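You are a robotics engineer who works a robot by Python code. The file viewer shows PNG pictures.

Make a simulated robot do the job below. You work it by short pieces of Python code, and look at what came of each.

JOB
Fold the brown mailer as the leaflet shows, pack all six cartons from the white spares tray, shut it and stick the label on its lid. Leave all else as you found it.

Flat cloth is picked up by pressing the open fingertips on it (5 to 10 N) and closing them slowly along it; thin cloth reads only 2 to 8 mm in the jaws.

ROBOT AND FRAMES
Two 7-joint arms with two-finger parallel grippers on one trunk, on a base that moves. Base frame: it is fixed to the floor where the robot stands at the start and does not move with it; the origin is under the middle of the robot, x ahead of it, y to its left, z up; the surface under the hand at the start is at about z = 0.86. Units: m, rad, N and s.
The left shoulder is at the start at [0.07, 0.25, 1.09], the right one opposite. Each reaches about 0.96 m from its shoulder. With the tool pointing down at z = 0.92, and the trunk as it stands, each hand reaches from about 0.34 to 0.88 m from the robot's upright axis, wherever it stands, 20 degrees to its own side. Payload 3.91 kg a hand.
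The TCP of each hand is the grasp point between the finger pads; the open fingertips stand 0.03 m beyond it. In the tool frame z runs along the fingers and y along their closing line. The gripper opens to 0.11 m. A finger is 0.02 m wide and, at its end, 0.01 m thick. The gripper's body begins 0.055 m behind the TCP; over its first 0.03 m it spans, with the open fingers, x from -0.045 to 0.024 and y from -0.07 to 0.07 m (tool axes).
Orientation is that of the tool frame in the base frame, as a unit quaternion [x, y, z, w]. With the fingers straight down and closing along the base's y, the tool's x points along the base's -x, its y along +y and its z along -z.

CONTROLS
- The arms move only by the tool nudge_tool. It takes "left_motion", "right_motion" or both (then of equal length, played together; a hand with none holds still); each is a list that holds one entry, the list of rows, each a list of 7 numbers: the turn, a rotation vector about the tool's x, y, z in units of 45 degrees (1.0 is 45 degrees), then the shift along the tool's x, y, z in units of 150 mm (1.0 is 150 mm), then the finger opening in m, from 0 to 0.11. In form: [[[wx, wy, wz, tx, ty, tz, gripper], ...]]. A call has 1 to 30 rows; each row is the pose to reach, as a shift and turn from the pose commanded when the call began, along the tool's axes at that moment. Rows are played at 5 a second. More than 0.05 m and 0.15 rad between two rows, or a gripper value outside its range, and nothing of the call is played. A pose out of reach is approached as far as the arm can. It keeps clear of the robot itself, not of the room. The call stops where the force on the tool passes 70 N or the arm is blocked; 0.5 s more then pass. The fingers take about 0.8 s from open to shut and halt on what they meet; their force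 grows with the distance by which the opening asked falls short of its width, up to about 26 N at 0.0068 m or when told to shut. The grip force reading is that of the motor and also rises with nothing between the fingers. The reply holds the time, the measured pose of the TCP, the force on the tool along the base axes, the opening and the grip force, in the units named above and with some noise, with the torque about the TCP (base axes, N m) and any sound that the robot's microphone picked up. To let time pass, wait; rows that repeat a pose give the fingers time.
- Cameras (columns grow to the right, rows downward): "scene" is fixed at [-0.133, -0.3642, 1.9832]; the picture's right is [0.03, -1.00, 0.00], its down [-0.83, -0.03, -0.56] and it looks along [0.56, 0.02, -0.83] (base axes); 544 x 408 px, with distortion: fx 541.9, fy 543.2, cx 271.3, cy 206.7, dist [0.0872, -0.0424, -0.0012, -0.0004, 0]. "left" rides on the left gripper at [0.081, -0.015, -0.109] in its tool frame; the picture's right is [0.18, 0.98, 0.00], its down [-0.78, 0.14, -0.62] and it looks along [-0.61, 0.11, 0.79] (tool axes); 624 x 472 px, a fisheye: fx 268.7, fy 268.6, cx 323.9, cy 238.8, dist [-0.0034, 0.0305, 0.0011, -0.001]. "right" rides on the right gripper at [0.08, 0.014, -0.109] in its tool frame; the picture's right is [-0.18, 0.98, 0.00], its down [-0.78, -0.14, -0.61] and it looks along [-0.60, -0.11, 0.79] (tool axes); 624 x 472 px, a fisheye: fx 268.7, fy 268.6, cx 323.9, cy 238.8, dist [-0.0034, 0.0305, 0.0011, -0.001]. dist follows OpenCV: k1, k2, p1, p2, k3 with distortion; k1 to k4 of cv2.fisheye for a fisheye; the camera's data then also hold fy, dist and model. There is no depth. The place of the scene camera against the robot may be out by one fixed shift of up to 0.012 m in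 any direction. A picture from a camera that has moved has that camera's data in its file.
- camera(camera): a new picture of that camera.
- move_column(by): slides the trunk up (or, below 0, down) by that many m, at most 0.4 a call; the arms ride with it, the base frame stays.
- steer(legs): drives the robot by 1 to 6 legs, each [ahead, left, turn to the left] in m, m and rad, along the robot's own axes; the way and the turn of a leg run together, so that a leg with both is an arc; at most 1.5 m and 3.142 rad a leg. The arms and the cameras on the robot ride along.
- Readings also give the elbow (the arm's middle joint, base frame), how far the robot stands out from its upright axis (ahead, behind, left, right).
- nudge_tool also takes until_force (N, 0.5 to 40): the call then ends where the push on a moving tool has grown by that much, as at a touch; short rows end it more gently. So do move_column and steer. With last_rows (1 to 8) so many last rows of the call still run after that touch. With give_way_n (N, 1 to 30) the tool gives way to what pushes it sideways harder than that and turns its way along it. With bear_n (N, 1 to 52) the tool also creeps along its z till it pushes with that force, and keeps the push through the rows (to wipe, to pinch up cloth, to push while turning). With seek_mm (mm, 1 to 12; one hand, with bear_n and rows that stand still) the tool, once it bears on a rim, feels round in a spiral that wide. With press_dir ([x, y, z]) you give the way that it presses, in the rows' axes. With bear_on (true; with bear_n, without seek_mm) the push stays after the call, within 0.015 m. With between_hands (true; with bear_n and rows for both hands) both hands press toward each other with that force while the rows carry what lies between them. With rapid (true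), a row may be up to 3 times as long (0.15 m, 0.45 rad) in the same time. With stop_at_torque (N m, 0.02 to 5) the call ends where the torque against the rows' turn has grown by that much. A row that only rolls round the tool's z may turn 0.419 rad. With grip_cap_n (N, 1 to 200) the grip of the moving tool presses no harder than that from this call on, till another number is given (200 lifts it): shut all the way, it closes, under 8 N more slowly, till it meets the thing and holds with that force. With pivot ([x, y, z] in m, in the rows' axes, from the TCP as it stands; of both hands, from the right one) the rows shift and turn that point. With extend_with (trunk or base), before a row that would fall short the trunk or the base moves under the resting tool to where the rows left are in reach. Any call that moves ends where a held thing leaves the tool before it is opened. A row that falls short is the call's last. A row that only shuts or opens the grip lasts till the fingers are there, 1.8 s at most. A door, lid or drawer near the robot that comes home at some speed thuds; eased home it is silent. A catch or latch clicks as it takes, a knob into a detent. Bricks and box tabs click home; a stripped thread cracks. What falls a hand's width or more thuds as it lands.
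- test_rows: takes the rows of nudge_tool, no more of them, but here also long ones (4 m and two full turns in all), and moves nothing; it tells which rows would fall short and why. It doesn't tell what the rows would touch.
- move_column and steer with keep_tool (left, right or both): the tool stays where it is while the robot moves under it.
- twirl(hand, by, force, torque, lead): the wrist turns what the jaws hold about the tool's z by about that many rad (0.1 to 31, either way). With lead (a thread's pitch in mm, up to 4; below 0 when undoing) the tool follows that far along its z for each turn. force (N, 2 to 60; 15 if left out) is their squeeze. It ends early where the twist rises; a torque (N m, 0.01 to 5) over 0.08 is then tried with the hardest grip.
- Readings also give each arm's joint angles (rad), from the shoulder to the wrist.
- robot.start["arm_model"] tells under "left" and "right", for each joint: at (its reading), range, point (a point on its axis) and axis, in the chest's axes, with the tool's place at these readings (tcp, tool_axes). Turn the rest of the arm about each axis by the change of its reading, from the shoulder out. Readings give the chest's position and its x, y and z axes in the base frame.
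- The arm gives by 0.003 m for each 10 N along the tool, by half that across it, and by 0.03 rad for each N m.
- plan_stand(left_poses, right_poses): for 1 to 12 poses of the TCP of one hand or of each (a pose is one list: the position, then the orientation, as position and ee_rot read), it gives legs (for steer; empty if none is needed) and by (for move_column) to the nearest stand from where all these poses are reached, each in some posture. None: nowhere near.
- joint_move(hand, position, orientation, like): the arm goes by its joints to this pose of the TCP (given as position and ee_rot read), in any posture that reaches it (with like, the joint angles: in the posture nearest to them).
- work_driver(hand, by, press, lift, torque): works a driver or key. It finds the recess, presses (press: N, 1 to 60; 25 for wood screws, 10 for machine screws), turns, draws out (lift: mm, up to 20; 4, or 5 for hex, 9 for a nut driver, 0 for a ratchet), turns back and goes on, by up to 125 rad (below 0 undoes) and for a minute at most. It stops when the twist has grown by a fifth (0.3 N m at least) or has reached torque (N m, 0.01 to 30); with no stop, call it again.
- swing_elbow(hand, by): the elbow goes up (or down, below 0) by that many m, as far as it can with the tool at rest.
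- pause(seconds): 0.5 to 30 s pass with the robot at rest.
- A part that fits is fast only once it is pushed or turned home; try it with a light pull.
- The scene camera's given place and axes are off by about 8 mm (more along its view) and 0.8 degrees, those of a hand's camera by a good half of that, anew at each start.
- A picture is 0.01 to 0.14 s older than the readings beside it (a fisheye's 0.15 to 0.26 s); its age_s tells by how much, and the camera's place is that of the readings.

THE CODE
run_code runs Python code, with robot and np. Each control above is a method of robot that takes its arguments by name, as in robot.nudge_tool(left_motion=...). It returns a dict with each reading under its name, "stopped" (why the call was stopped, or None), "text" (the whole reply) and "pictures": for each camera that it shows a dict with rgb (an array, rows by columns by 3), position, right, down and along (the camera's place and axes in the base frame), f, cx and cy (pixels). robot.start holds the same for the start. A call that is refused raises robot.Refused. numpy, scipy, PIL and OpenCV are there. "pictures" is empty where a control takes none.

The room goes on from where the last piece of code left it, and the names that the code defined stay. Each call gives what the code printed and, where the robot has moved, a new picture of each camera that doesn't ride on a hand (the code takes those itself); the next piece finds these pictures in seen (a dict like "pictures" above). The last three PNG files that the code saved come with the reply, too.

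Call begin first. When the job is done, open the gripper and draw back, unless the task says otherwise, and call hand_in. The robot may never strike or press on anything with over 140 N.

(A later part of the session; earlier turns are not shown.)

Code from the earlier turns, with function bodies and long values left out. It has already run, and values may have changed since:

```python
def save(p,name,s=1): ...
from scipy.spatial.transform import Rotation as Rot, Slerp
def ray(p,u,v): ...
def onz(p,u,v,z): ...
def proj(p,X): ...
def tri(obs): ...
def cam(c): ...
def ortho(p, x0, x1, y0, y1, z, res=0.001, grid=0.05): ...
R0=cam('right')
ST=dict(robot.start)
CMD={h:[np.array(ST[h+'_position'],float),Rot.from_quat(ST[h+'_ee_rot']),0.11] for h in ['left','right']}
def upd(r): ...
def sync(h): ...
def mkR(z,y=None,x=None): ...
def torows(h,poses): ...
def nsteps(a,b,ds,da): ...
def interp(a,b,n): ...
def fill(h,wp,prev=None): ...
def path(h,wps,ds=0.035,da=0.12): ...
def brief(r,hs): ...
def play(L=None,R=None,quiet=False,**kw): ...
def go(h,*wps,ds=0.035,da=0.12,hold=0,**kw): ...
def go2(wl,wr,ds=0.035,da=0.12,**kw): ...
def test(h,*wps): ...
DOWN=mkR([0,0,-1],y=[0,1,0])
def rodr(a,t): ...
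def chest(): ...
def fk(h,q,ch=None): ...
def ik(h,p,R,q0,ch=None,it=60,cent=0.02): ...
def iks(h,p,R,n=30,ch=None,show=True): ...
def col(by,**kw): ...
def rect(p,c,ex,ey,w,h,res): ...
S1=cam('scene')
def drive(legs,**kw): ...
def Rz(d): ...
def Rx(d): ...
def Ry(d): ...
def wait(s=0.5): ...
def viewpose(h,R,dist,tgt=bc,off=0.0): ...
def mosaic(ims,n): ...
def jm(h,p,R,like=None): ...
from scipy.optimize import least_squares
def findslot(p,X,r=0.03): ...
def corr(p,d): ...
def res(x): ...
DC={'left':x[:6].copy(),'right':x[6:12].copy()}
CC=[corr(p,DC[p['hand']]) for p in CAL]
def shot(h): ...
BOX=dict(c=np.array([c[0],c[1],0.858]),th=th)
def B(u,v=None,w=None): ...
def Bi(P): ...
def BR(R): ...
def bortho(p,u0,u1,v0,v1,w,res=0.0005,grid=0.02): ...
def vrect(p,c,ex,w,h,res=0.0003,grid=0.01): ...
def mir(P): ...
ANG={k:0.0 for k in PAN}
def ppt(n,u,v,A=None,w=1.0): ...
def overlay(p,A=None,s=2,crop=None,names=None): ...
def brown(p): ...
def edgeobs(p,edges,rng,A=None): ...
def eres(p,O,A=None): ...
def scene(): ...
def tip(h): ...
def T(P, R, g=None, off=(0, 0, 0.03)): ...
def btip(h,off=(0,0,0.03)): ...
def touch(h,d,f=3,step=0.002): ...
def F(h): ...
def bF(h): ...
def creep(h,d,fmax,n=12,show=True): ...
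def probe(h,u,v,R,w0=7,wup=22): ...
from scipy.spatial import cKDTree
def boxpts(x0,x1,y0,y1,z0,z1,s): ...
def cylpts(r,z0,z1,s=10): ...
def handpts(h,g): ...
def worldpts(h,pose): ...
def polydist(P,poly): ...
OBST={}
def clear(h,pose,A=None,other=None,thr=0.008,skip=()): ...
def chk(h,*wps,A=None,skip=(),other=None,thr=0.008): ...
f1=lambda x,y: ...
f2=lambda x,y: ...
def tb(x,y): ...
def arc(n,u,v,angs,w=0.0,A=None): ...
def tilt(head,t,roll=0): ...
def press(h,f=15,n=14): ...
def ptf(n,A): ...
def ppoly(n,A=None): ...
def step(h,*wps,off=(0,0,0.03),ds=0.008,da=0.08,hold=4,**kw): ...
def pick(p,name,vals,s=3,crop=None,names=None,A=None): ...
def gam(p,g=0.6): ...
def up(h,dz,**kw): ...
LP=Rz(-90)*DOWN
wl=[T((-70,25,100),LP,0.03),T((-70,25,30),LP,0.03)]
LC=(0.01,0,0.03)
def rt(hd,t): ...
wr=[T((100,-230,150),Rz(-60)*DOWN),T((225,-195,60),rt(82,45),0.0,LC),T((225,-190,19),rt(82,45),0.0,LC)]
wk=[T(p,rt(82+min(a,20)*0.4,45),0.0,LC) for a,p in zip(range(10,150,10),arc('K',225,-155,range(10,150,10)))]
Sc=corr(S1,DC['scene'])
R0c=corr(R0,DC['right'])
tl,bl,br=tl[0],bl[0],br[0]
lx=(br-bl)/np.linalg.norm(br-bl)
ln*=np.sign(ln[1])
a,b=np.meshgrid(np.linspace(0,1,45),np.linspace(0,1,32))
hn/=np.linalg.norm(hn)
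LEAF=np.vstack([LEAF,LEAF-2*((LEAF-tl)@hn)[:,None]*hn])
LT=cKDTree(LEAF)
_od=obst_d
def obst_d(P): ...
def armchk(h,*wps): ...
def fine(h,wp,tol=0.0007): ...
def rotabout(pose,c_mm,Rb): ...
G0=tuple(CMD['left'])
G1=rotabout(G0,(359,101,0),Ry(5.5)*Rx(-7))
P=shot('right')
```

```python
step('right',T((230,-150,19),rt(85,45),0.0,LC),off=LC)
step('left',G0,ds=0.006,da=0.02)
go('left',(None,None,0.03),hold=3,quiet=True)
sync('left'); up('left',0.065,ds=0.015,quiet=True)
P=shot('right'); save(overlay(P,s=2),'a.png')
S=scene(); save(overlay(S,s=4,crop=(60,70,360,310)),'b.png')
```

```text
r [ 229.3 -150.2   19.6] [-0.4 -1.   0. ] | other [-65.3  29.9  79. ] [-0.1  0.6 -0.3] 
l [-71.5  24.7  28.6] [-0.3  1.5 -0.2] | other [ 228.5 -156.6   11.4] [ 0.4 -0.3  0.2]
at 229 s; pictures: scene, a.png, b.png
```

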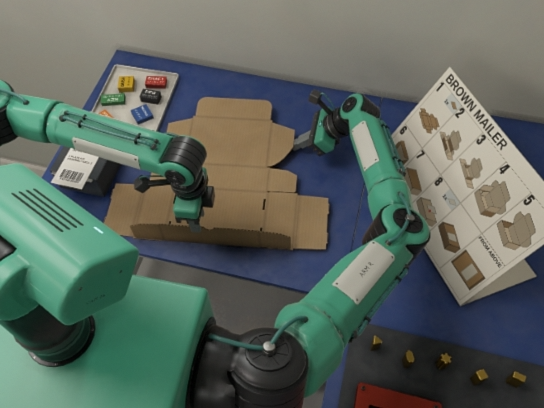

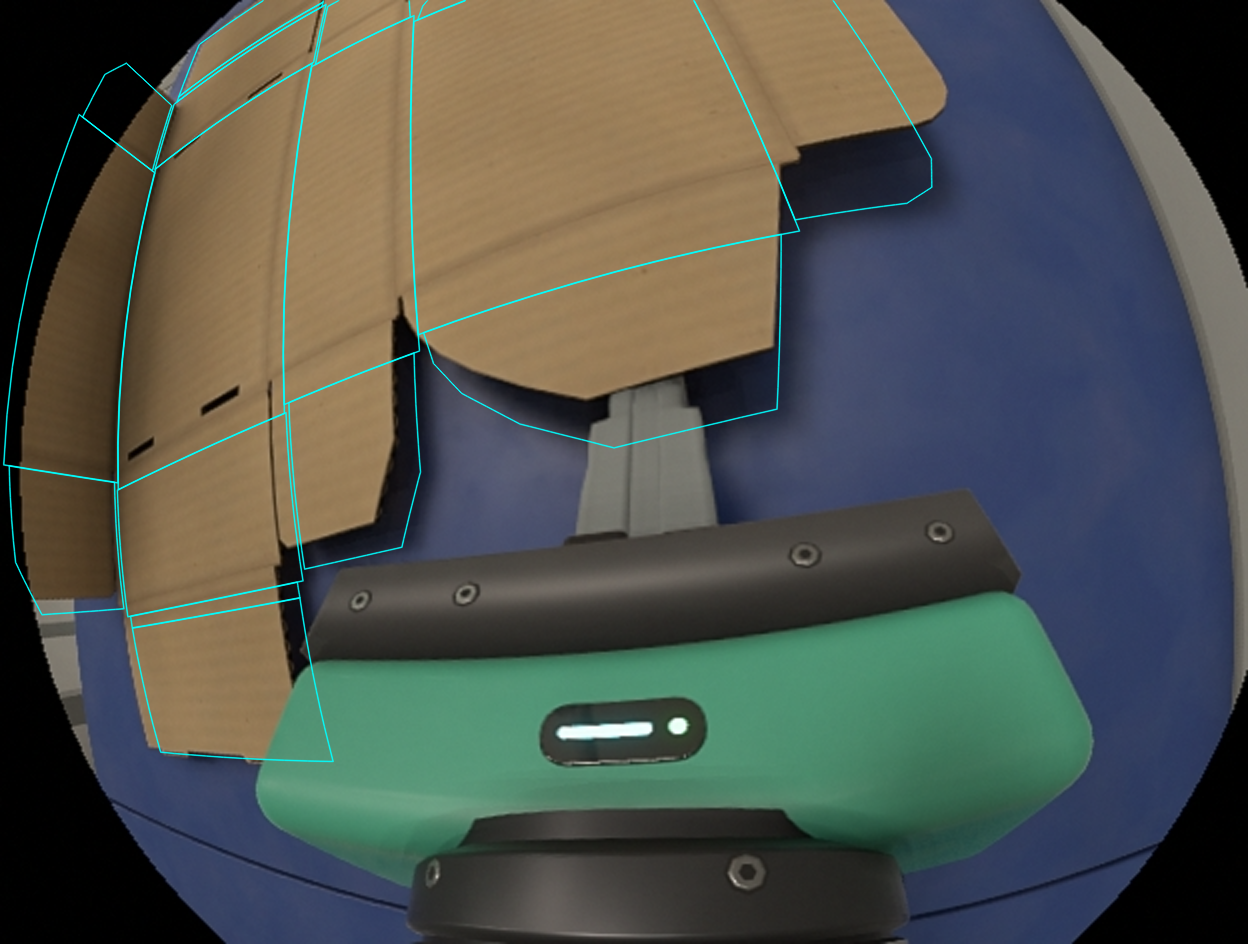

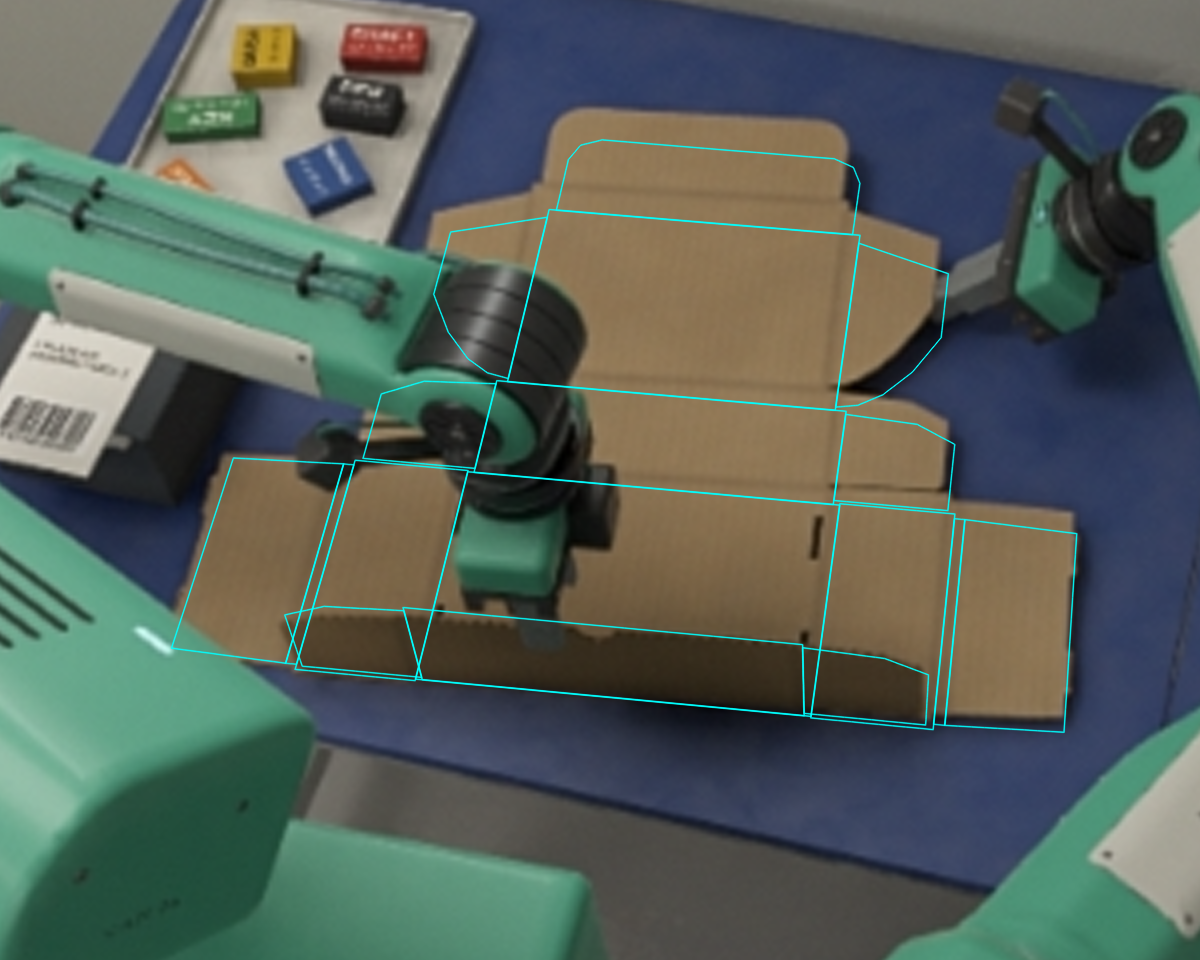

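```python
LH=Rz(0)*DOWN
wl=[T((-10,-10,100),LH,0.10),T((-10,-10,22),LH,0.10)]
chk('left',*wl)
go('left',*wl,quiet=True); sync('left'); go('left',T((-10,-10,7),LH,0.10),ds=0.004)
press('left',14)
def fitbox(pics,edges,A=None,rngs=(6,3),free=()):
    A=A or ANG
    for rng in rngs:
        Os=[edgeobs(p,e,rng*(1 if p['model']!='fisheye' else 1.5),A) for p,e in zip(pics,edges)]
        c0=BOX['c'].copy(); t0=BOX['th']; a0=[A[k] for k in free]
        def f(x):
            BOX['c']=c0+[x[0],x[1],0]; BOX['th']=t0+x[2]
            for k,a,dx in zip(free,a0,x[3:]): A[k]=a+dx*100
            return np.concatenate([eres(p,O,A) for p,O in zip(pics,Os) if O]+[x*1.0])
        s=least_squares(f,np.zeros(3+len(free)),loss='soft_l1',f_scale=0.5,x_scale=[1,1,5]+[5]*len(free)); r=f(s.x)
    print('box',BOX['c'],round(np.degrees(BOX['th']),2),{k:round(A[k],1) for k in free},'n',len(r),'med',np.median(np.abs(r)).round(2))
ANG['K']=9;ANG['dR']=4
S=scene(); PL=shot('left')
fitbox([S],[[('iL',0),('iL',1),('iL',2),('iR',0),('iR',1),('iR',2)]])
save(overlay(S,s=4,crop=(60,70,360,310)),'b.png'); save(overlay(PL,s=2),'a.png')
```

```text
chk left {}
L p=[ 0.5361 -0.2079  0.8965] err=[ 1.9 -1.1 -0.5] ae=0.005 F=[0.0, -0.7, 0.3] T=[0.0, 0.0, 0.0] w=0.0998 g=0.0
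left joints allow a turn about the tool's z of: [4.538, -1.396]
press [ -9. -11.   3.] [-1.2  2.1 14.7] [0.16, 0.06, 0.0]
box [ 0.5469 -0.1918  0.86  ] -3.02 {} n 29 med 0.1
at 239 s; pictures: scene, b.png, a.png
```

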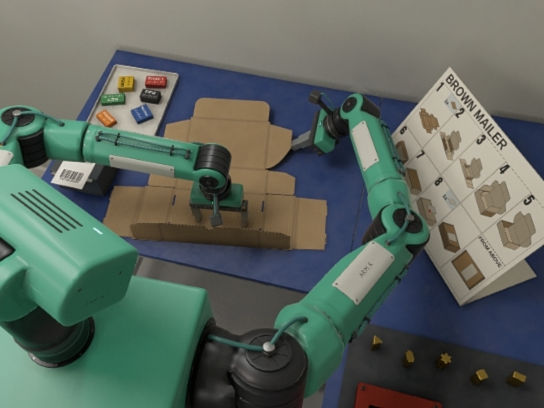

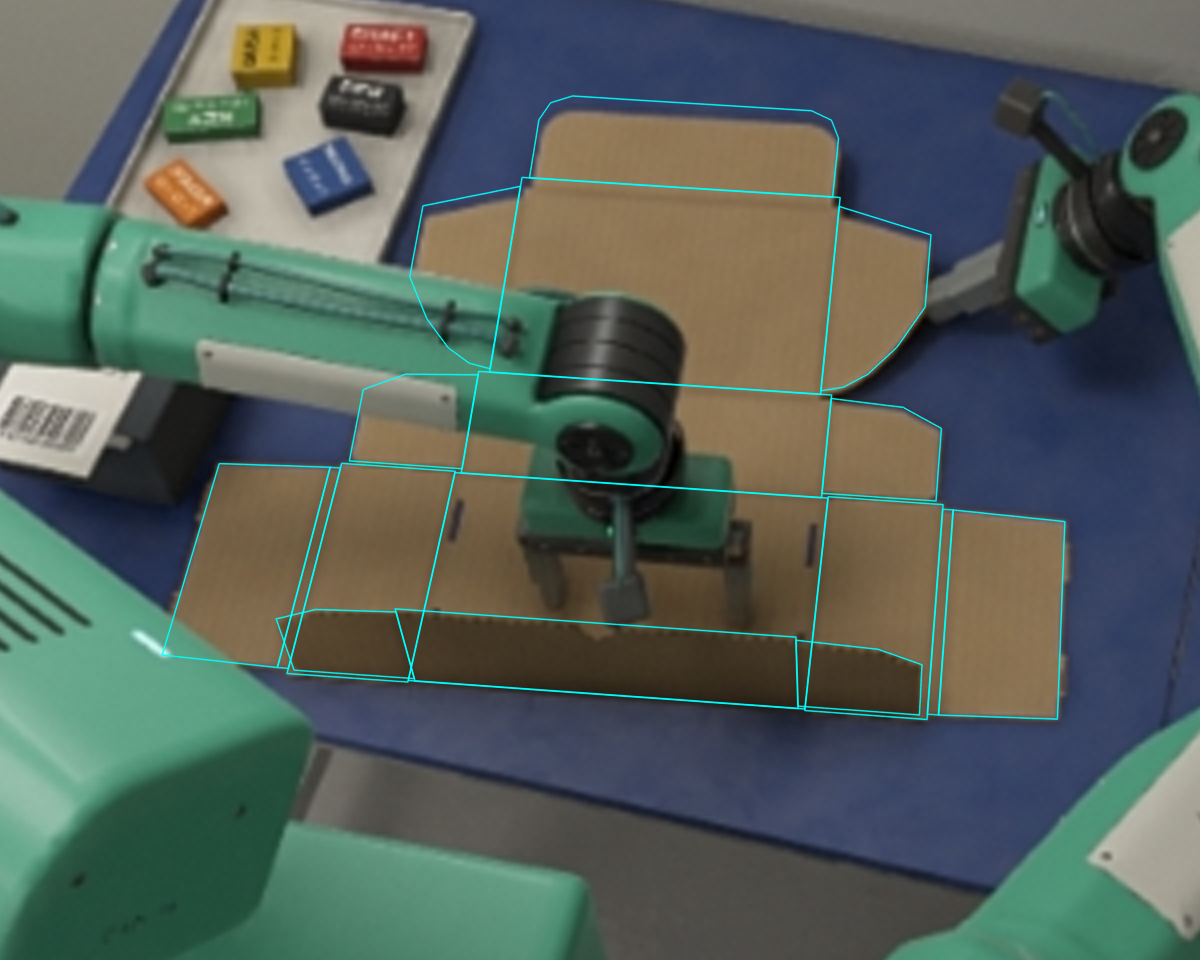

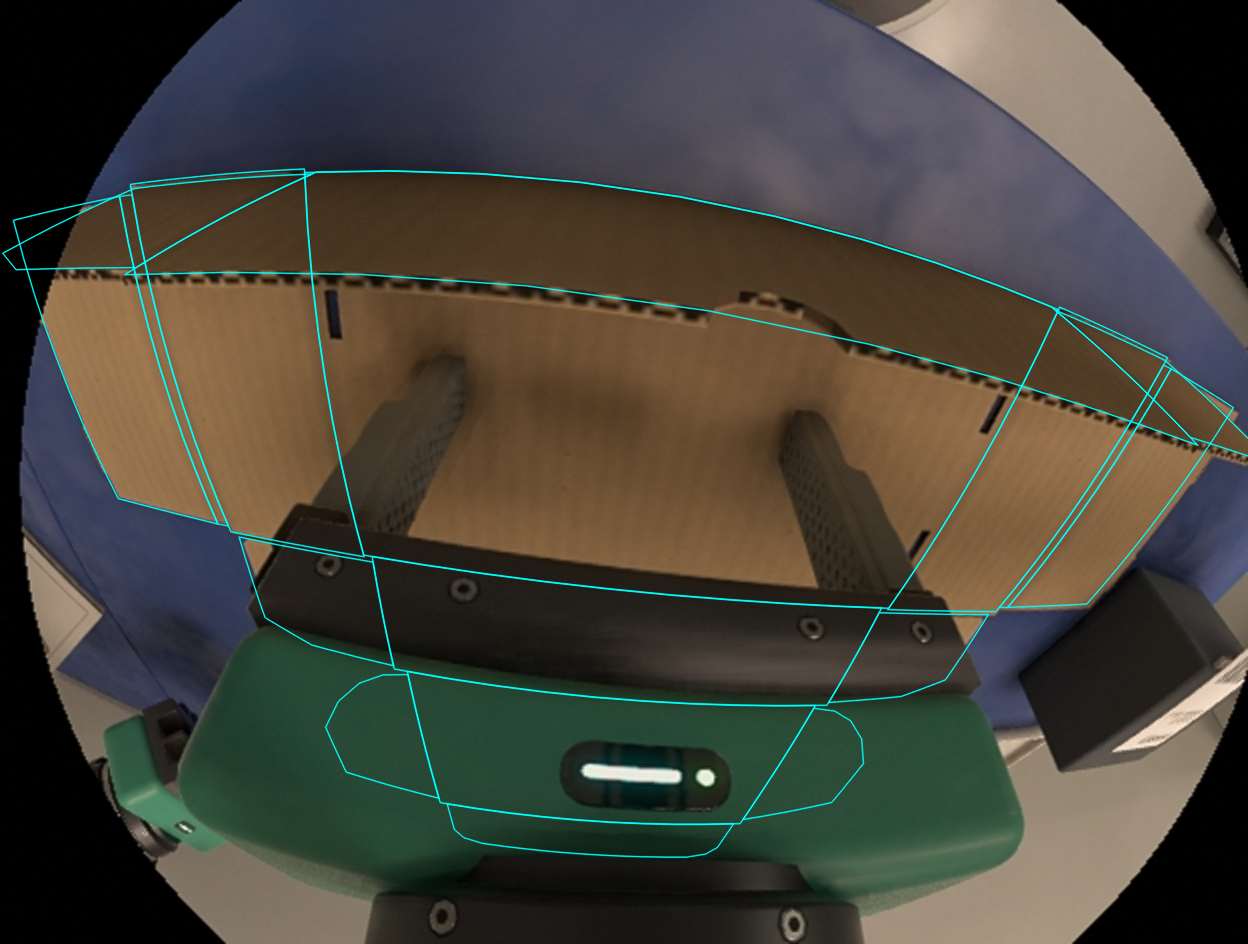

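```python
ANG['F']=96
sync('right'); print(btip('right',LC))
def kw_(a,v=-148,r=228): return T(arc('K',r,v,[a],w=0,A={**ANG,'lid':0})[0],rt(min(90,85+a*0.25),45),0.0,LC)
step('right',kw_(9,-152),kw_(14),off=LC)
for a in (25,40,55):
    step('right',kw_(a-7),kw_(a),off=LC)
P=shot('right'); ANG['K']=55; ANG['dR']=0; save(overlay(P,s=2),'a.png')
```

```text
[ 223.5 -160.9   18.7]
r [ 224.6 -150.9   38.1] [ 1.3 -4.1 -1.1] | other [ -8.3 -14.5   2.4] [ 0.5  1.8 13.7] 
r [ 212.9 -149.8   64.4] [-0.5 -0.4 -1.9] | other [ -8.4 -14.5   2.4] [-0.   2.2 13.5] 
r [ 192.4 -148.6   99. ] [ 0.7 -0.3 -0.1] | other [ -8.6 -14.7   2.4] [ 0.2  1.4 13.5] 
r [ 163.4 -150.2  126.9] [-0.3  0.4  0.4] | other [ -8.6 -14.7   2.4] [ 0.6  1.2 13.8]
at 249 s; pictures: scene, a.png
```

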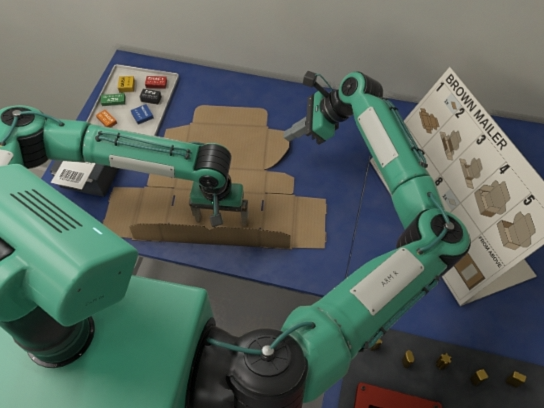

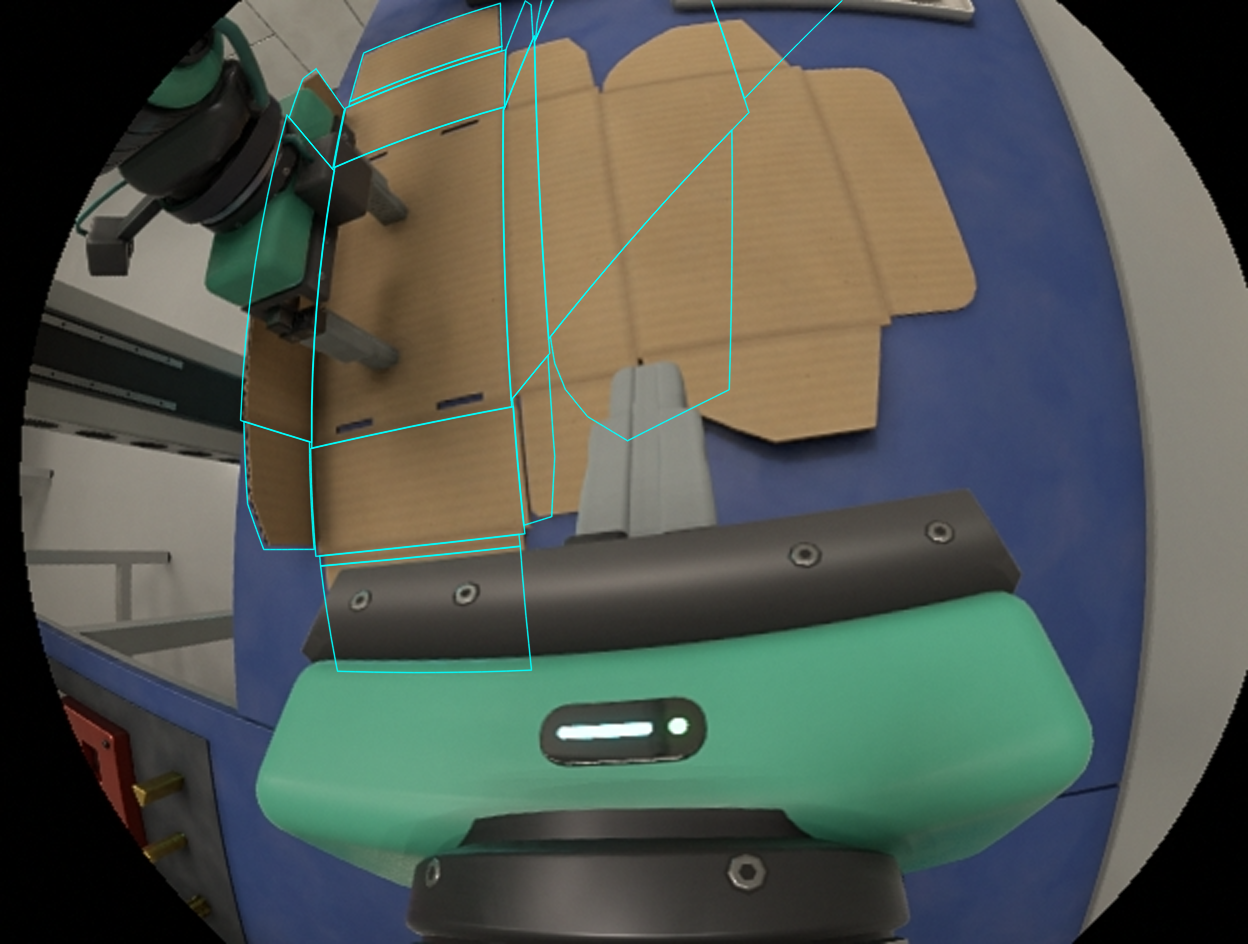

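```python
ANG['K']=1; ANG['dR']=8
up('left',0.012,ds=0.004,quiet=True); sync('left'); go('left',T((-10,-10,100),LH,0.10),T((-69,25,100),LP,0.03),quiet=True)
S=scene(); fitbox([S],[[('iL',0),('iL',1),('iL',2),('iR',0),('iR',1),('iR',2)]])
save(overlay(S,s=4,crop=(60,70,360,310)),'b.png')
c_old=BOX['c'].copy(); BOX['c']=B(np.array([-0.03,-0.005,0]))
wr=[T((225,-200,70),rt(70,55),0.0,LC),T((215,-185,24),rt(70,60),0.0,LC),T((232,-128,24),rt(75,60),0.0,LC)]
def kw_(a,v=-124,r=230): return T(arc('K',r,v,[a],w=0,A={**ANG,'lid':0})[0],rt(min(90,75+max(a-9,0)*0.4),60-min(max(a-9,0),40)*0.2),0.0,LC)
wk=[kw_(a) for a in range(10,150,10)]
chk('right',*wr,*wk,skip=('-d','-lid','-e','-K','HANDS')); armchk('right',*wr,*wk); test('right',*wr,*wk)
BOX['c']=c_old
```

```text
box [ 0.5469 -0.1913  0.86  ] -2.13 {} n 27 med 0.11
chk right {'fp-table': (6.7, 12), 'fm-table': (6.7, 12)}
arm right {'table': 0.07, 'leaf': 0.046} [ 0.7   1.06 -0.89  2.    1.95 -1.11  2.05]
every row is in reach
at 253 s; pictures: scene, b.png
```

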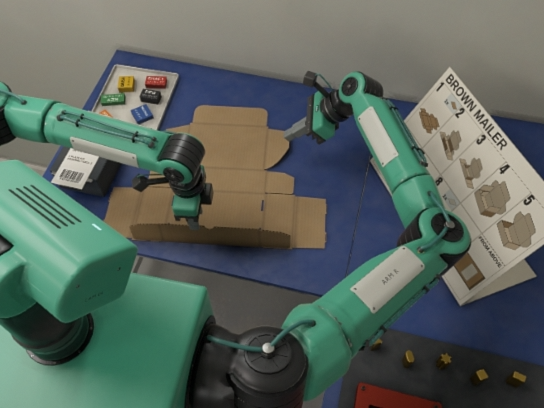

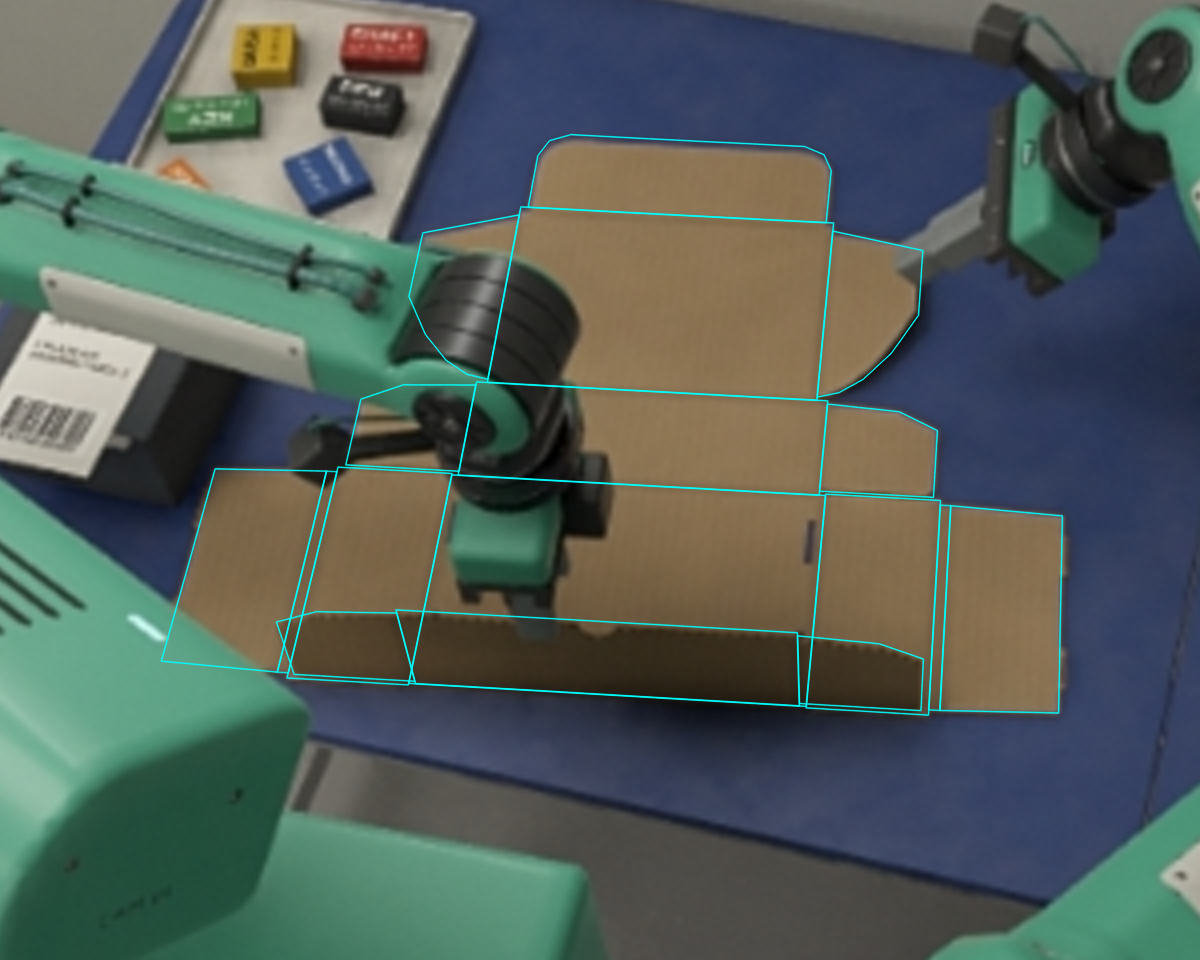

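```python
ANG['K']=0
def pinchF(h,v,R,u=-70.5,w=30):
    fine(h,T((u,v,100),R,0.03)); go(h,T((u,v,w),R,0.03),ds=0.012,quiet=True)
    go(h,(None,None,0.012),hold=2,quiet=True); go(h,(None,None,0.0),hold=5)
pinchF('left',25,LP)
dd=B(np.array([-0.03,-0.010,0]))-BOX['c']
G0=(CMD['left'][0]+dd,CMD['left'][1],0.0)
step('left',(CMD['left'][0]+[0,0,0.003],),(G0[0]+[0,0,0.003],),ds=0.005); BOX['c']=BOX['c']+dd
G1=rotabout(G0,(359,101,0),Ry(7)*Rx(-9))
wr=[T((215,-200,100),rt(70,55),0.0,LC),T((215,-188,24),rt(70,60),0.0,LC),T((232,-128,24),rt(75,60),0.0,LC)]
go('right',wr[0],quiet=True); sync('right'); go('right',wr[1],ds=0.012,quiet=True); fine('right',wr[1])
step('left',G1,ds=0.006,da=0.02)
print(btip('right',LC))
P=shot('right'); save(overlay(P,s=2,names=['dR']),'a.png')
```

```text
L p=[ 0.4776 -0.1611  0.9202] err=[0.2 2.6 0.2] ae=0.009 F=[-0.5, 0.1, -0.2] T=[0.02, -0.05, -0.03] w=0.0027 g=26.1
left joints allow a turn about the tool's z of: [3.142, -2.967]
l [-100.5   15.4   33.1] [-0.8 -0.3  0.6] | other [ 162.1 -159.5  119.6] [-0.7 -0.9 -0.6] 
l [-62.6  29.8  93.1] [-0.4  0.7 -0.8] | other [ 211.9 -191.6   16.6] [-0.4 -0.1 -0.1] 
[ 213.6 -186.9   25.3]
at 270 s; pictures: scene, a.png
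```

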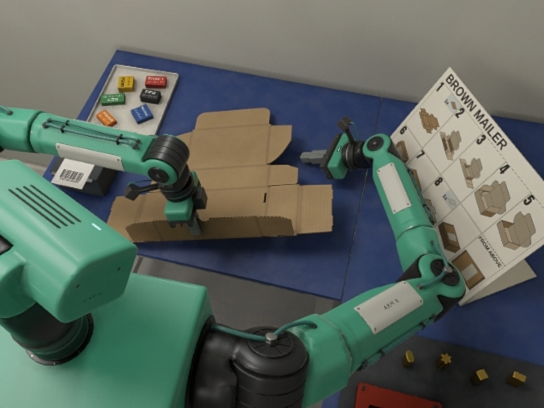

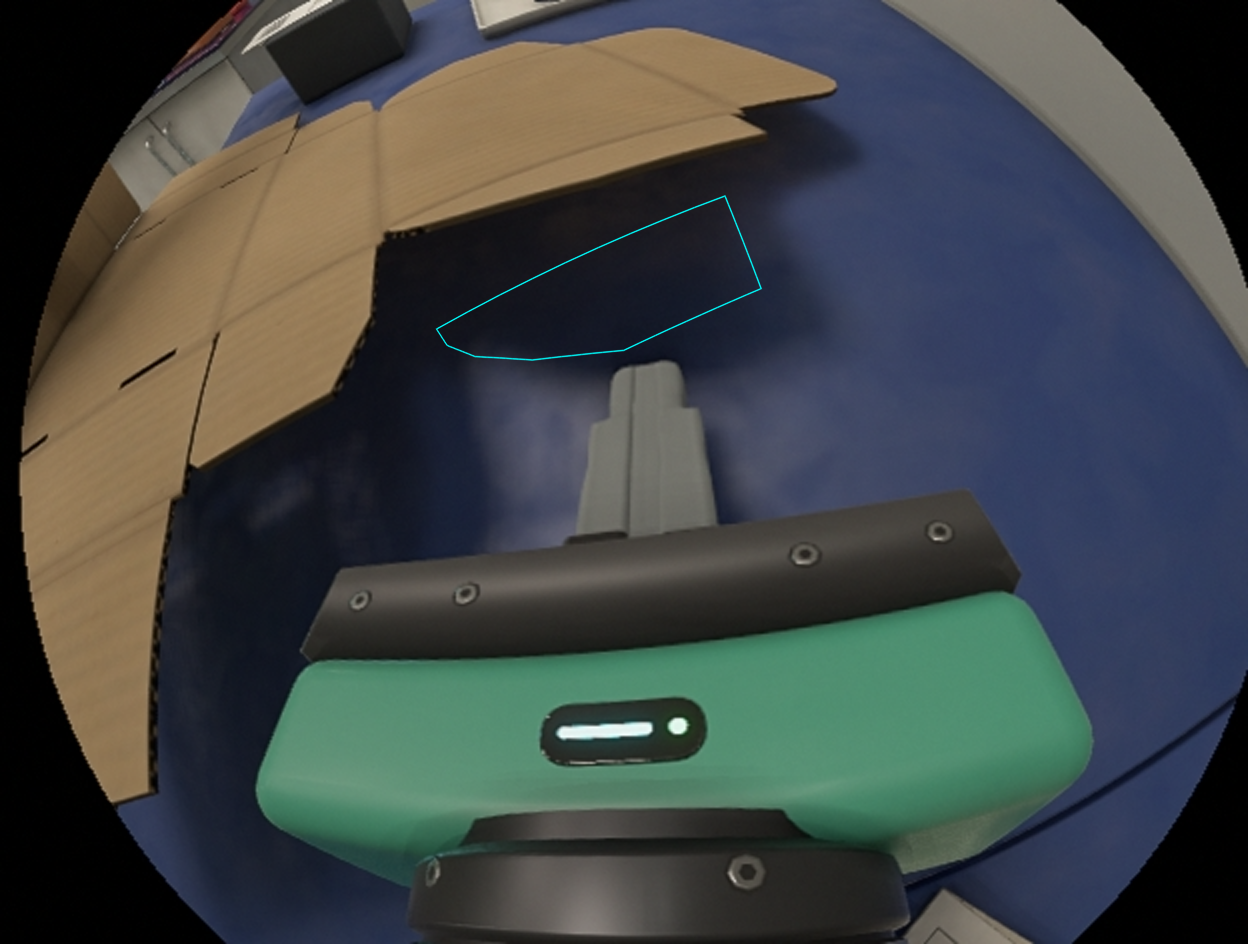

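```python
step('right',T((228,-116,24),rt(78,60),0.0,LC),off=LC)
step('left',G0,ds=0.006,da=0.02)
go('left',(None,None,0.03),hold=3,quiet=True)
sync('left'); up('left',0.075,ds=0.015,quiet=True)
go('left',T((-10,-10,105),LH,0.10),T((-5,-10,40),LH,0.10),quiet=True); sync('left'); go('left',T((-5,-10,7),LH,0.10),ds=0.004)
press('left',18)
S=scene(); fitbox([S],[[('iL',2),('iL',1),('iR',0),('iR',1),('iR',2)]])
ANG['K']=12;ANG['dR']=20
P=shot('right'); save(overlay(P,s=2),'a.png'); save(overlay(S,s=4,crop=(60,70,360,310)),'b.png'); print(btip('right',LC))
```

```text
r [ 227.1 -114.2   25.8] [ 0.6  0.2 -0.6] | other [-62.5  30.   93.1] [-0.3 -0.4 -0.3] 
l [-70.5  25.7  30.5] [0.7 0.7 3.6] | other [ 225.6 -117.8   17.6] [ 0.  -0.9 -0.5] 
L p=[ 0.5118 -0.2109  0.8977] err=[ 0.6 -0.9  0.7] ae=0.005 F=[0.0, 0.0, 1.2] T=[-0.07, 0.0, 0.04] w=0.1004 g=0.2
left joints allow a turn about the tool's z of: [4.712, -1.396]
press [ -5.1 -10.1   2.1] [ 0.1  4.  18.8] [0.03, 0.04, 0.03]
box [ 0.5173 -0.1965  0.86  ] -1.39 {} n 26 med 0.13
[ 224.5 -119.1   26.7]
at 290 s; pictures: scene, a.png, b.png
```

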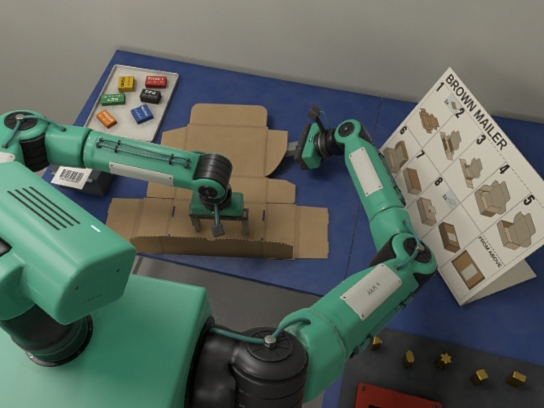

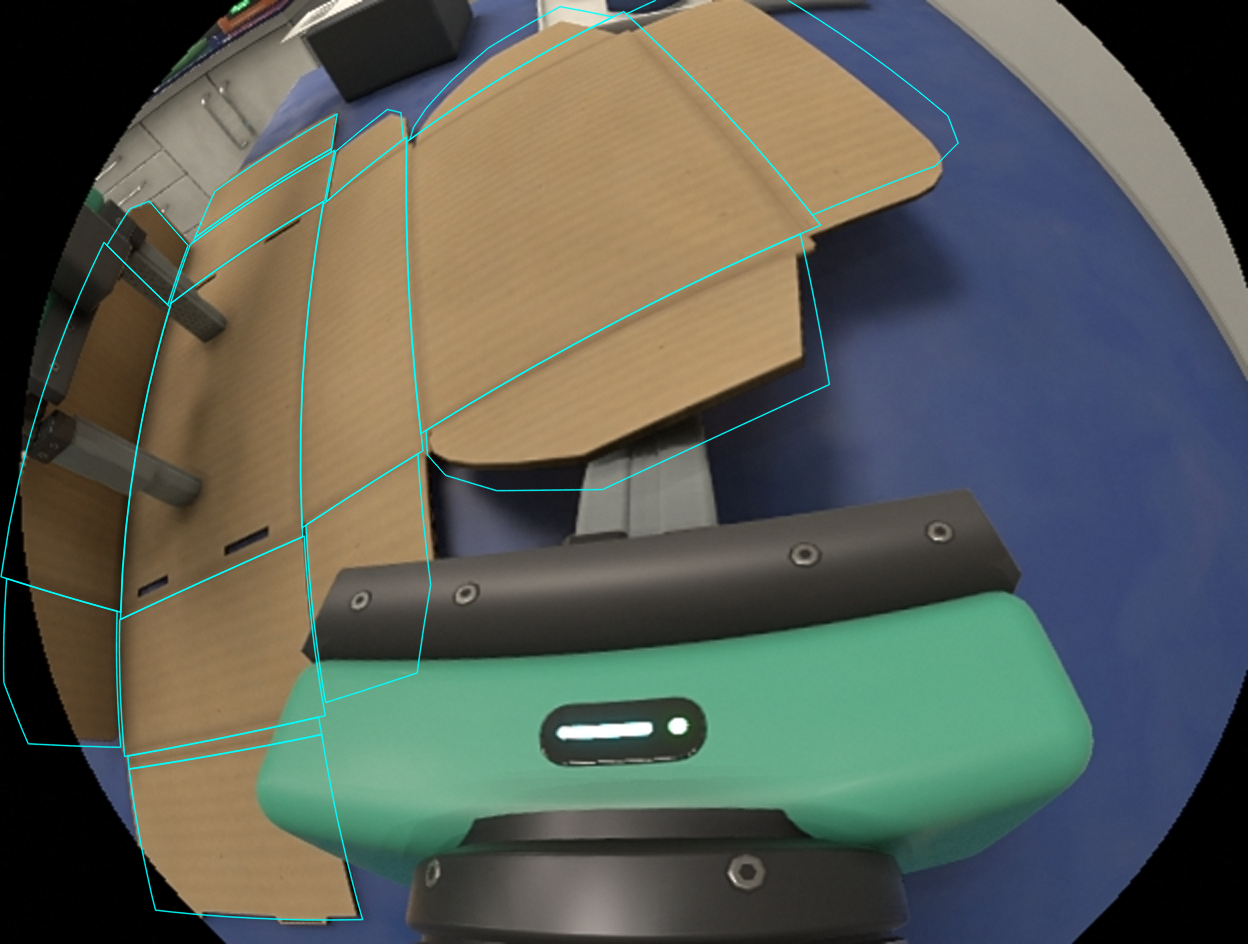

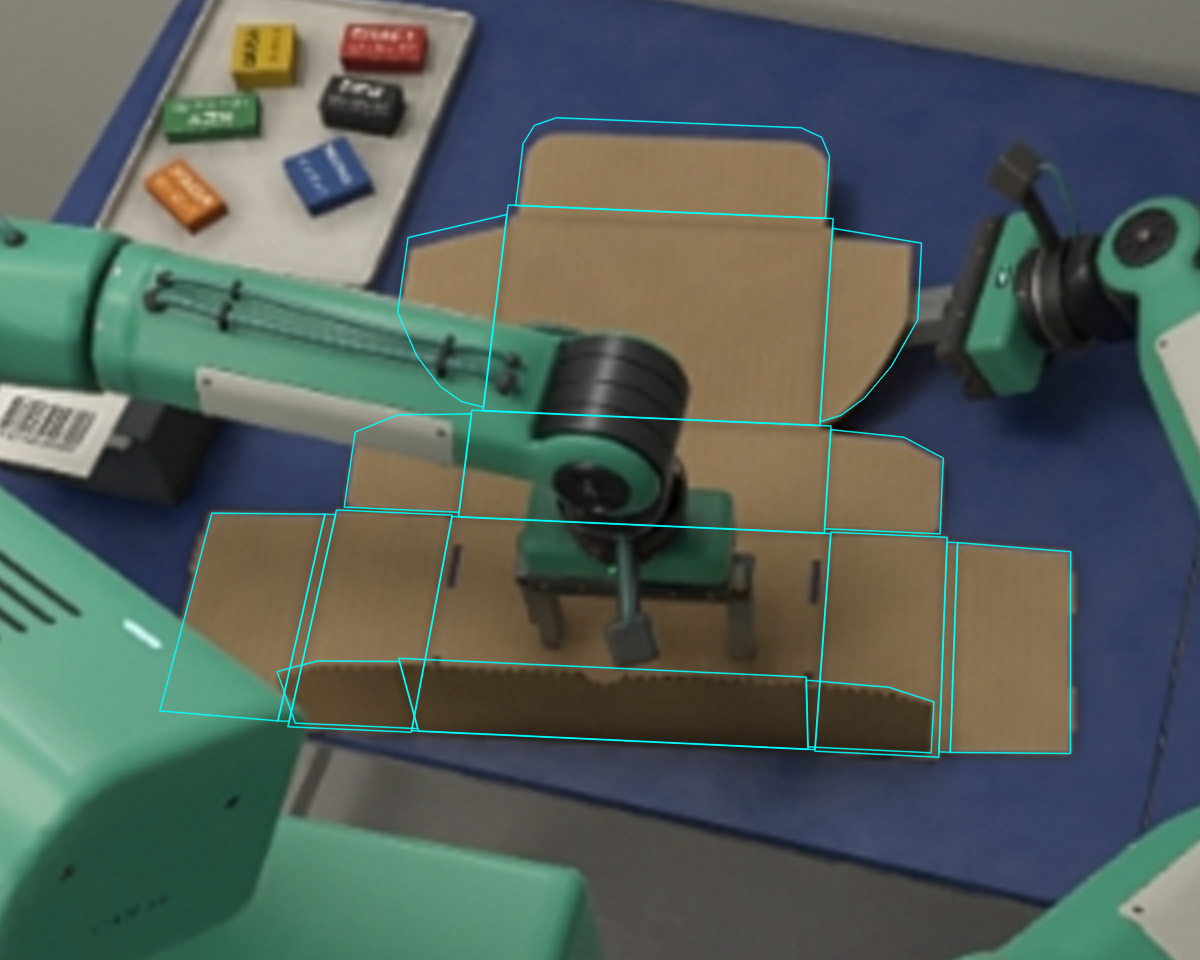

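```python
sync('right')
def kw_(a,v=-118,r=226): return T(arc('K',r,v,[a],w=0,A={**ANG,'lid':0})[0],rt(min(90,78+max(a-10,0)*0.3),60-min(max(a-10,0),60)*0.1),0.0,LC)
for a in (18,30,45,58,70):
    step('right',kw_(a-6),kw_(a),off=LC)
P=shot('right'); ANG['K']=72; ANG['dR']=20; save(overlay(P,s=2),'a.png')
S=scene(); save(overlay(S,s=4,crop=(60,50,360,290)),'b.png')
```

```text
r [ 218.2 -119.6   46.4] [ 0.3 -0.8 -2.3] | other [ -5.9 -13.7   2.1] [-0.2  2.3 18.6] 
r [ 206.2 -120.1   74.3] [ 0.  -0.5 -1.8] | other [ -5.8 -13.7   2.1] [-0.1  3.1 18. ] 
r [ 181.4 -121.1  106.5] [ 0.7 -0.2 -2.6] | other [ -5.8 -13.7   2.1] [ 0.   3.1 18.1] 
r [ 155.6 -120.6  129.4] [ 1.2 -1.2 -2.6] | other [ -5.8 -13.7   2.1] [-0.7  4.1 19.3] 
r [ 125.7 -120.4  144.3] [ 1.2 -0.1 -1.7] | other [ -5.9 -13.7   2.1] [ 0.3  3.  18.5]
at 300 s; pictures: scene, a.png, b.png
```

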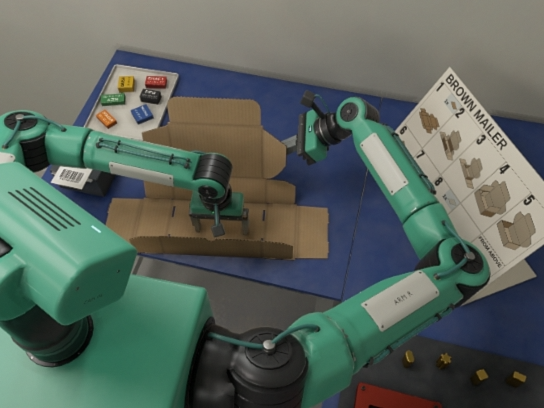

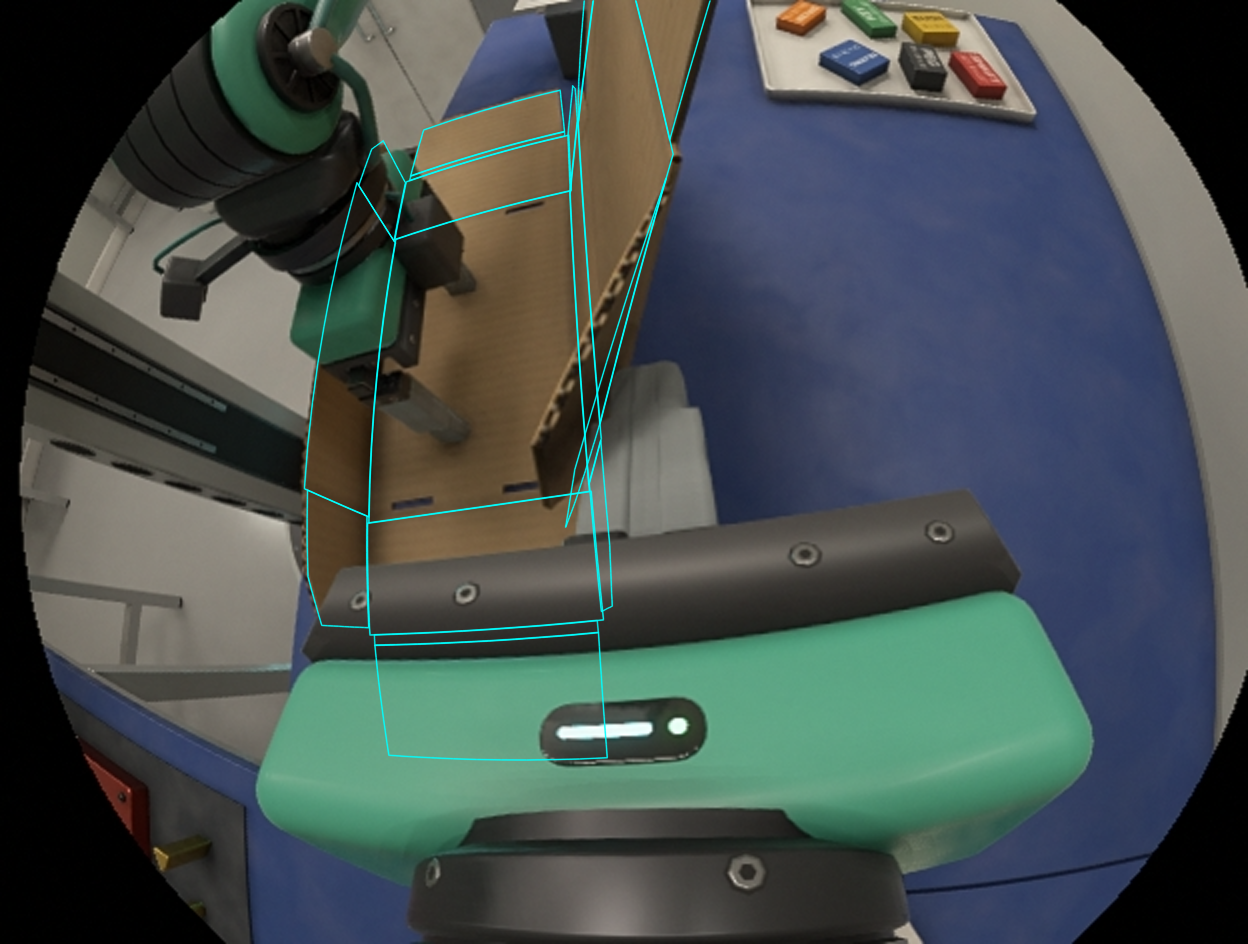

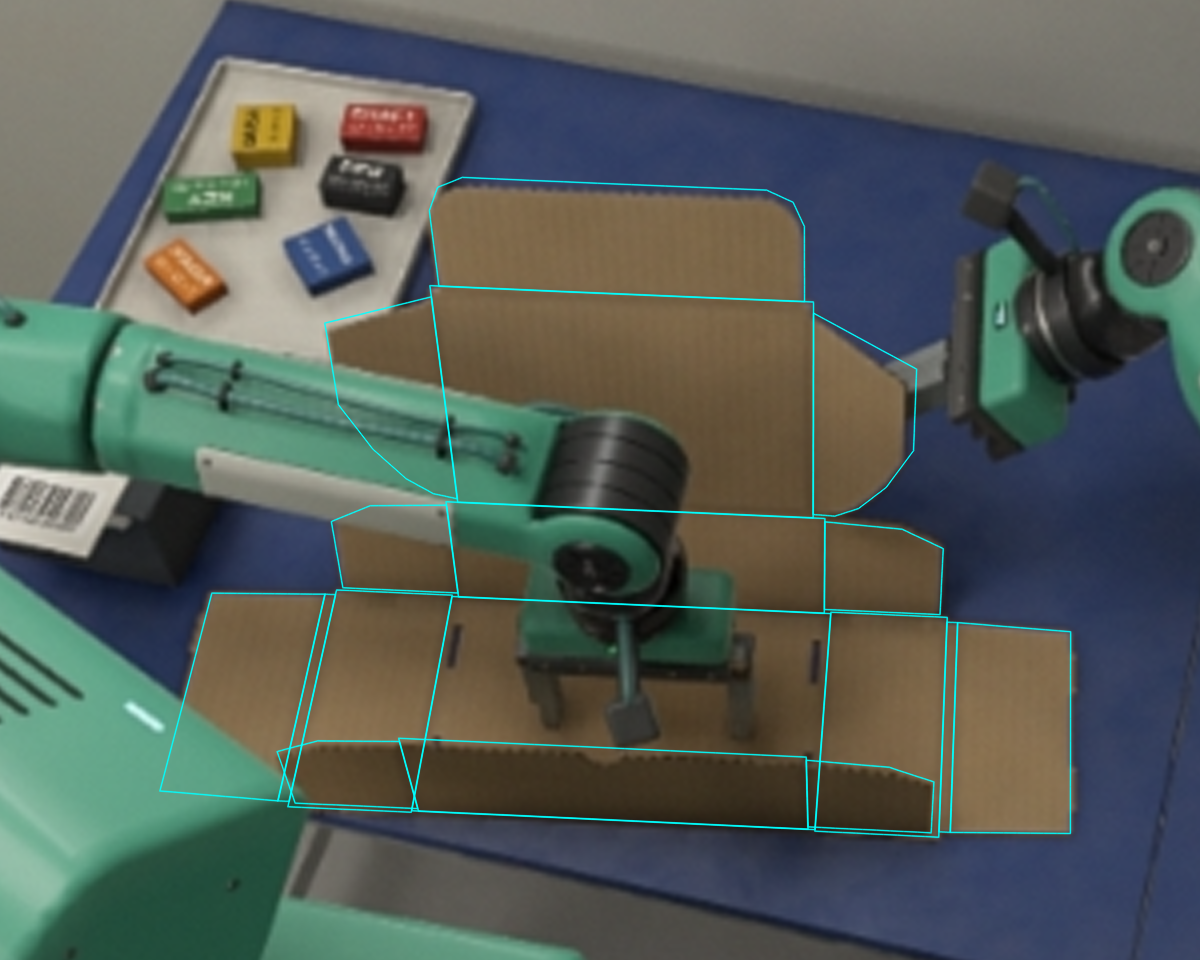

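```python
for a in (55,40,30):
    step('right',kw_(a+7),kw_(a),off=LC)
up('left',0.012,ds=0.004,quiet=True); sync('left')
LH2=Ry(-12)*DOWN
A={**ANG,'K':108,'lid':3,'F':94}
print(clear('left',T((-38,-10,5),LH2,0.10),A,thr=0.015))
go('left',T((-38,-10,12),LH2,0.10),ds=0.008,quiet=True); sync('left')
press('left',18)
S=scene(); ANG['K']=38; fitbox([S],[[('iL',2),('iL',1),('iR',0),('iR',1),('iR',2)]])
P=shot('right'); save(overlay(P,s=2),'a.png')
```

```text
r [ 162.4 -120.3  123.1] [ 0.  -0.4 -0.6] | other [ -5.9 -13.8   2.1] [ 1.   3.1 18.8] 
r [ 191.4 -120.7   97.2] [-0.2 -0.6 -1. ] | other [ -5.9 -13.8   2.1] [-0.3  2.3 18.7] 
r [ 207.  -120.3   73.9] [0.3 0.1 0.9] | other [ -5.9 -13.8   2.1] [ 0.4  2.4 18.2] 
{'fp-base': np.float64(-0.1), 'fp-F': np.float64(2.3), 'fp-table': np.float64(2.9), 'fm-base': np.float64(-0.1), 'fm-F': np.float64(2.3), 'fm-table': np.float64(2.9), 'body-F': np.float64(7.9), 'wrist-tuck': np.float64(12.0)}
press [-37.4 -10.5   3.4] [-0.4  0.9 21.6] [0.02, 0.11, 0.02]
box [ 0.5169 -0.1967  0.86  ] -1.36 {} n 25 med 0.13
at 316 s; pictures: scene, a.png
```

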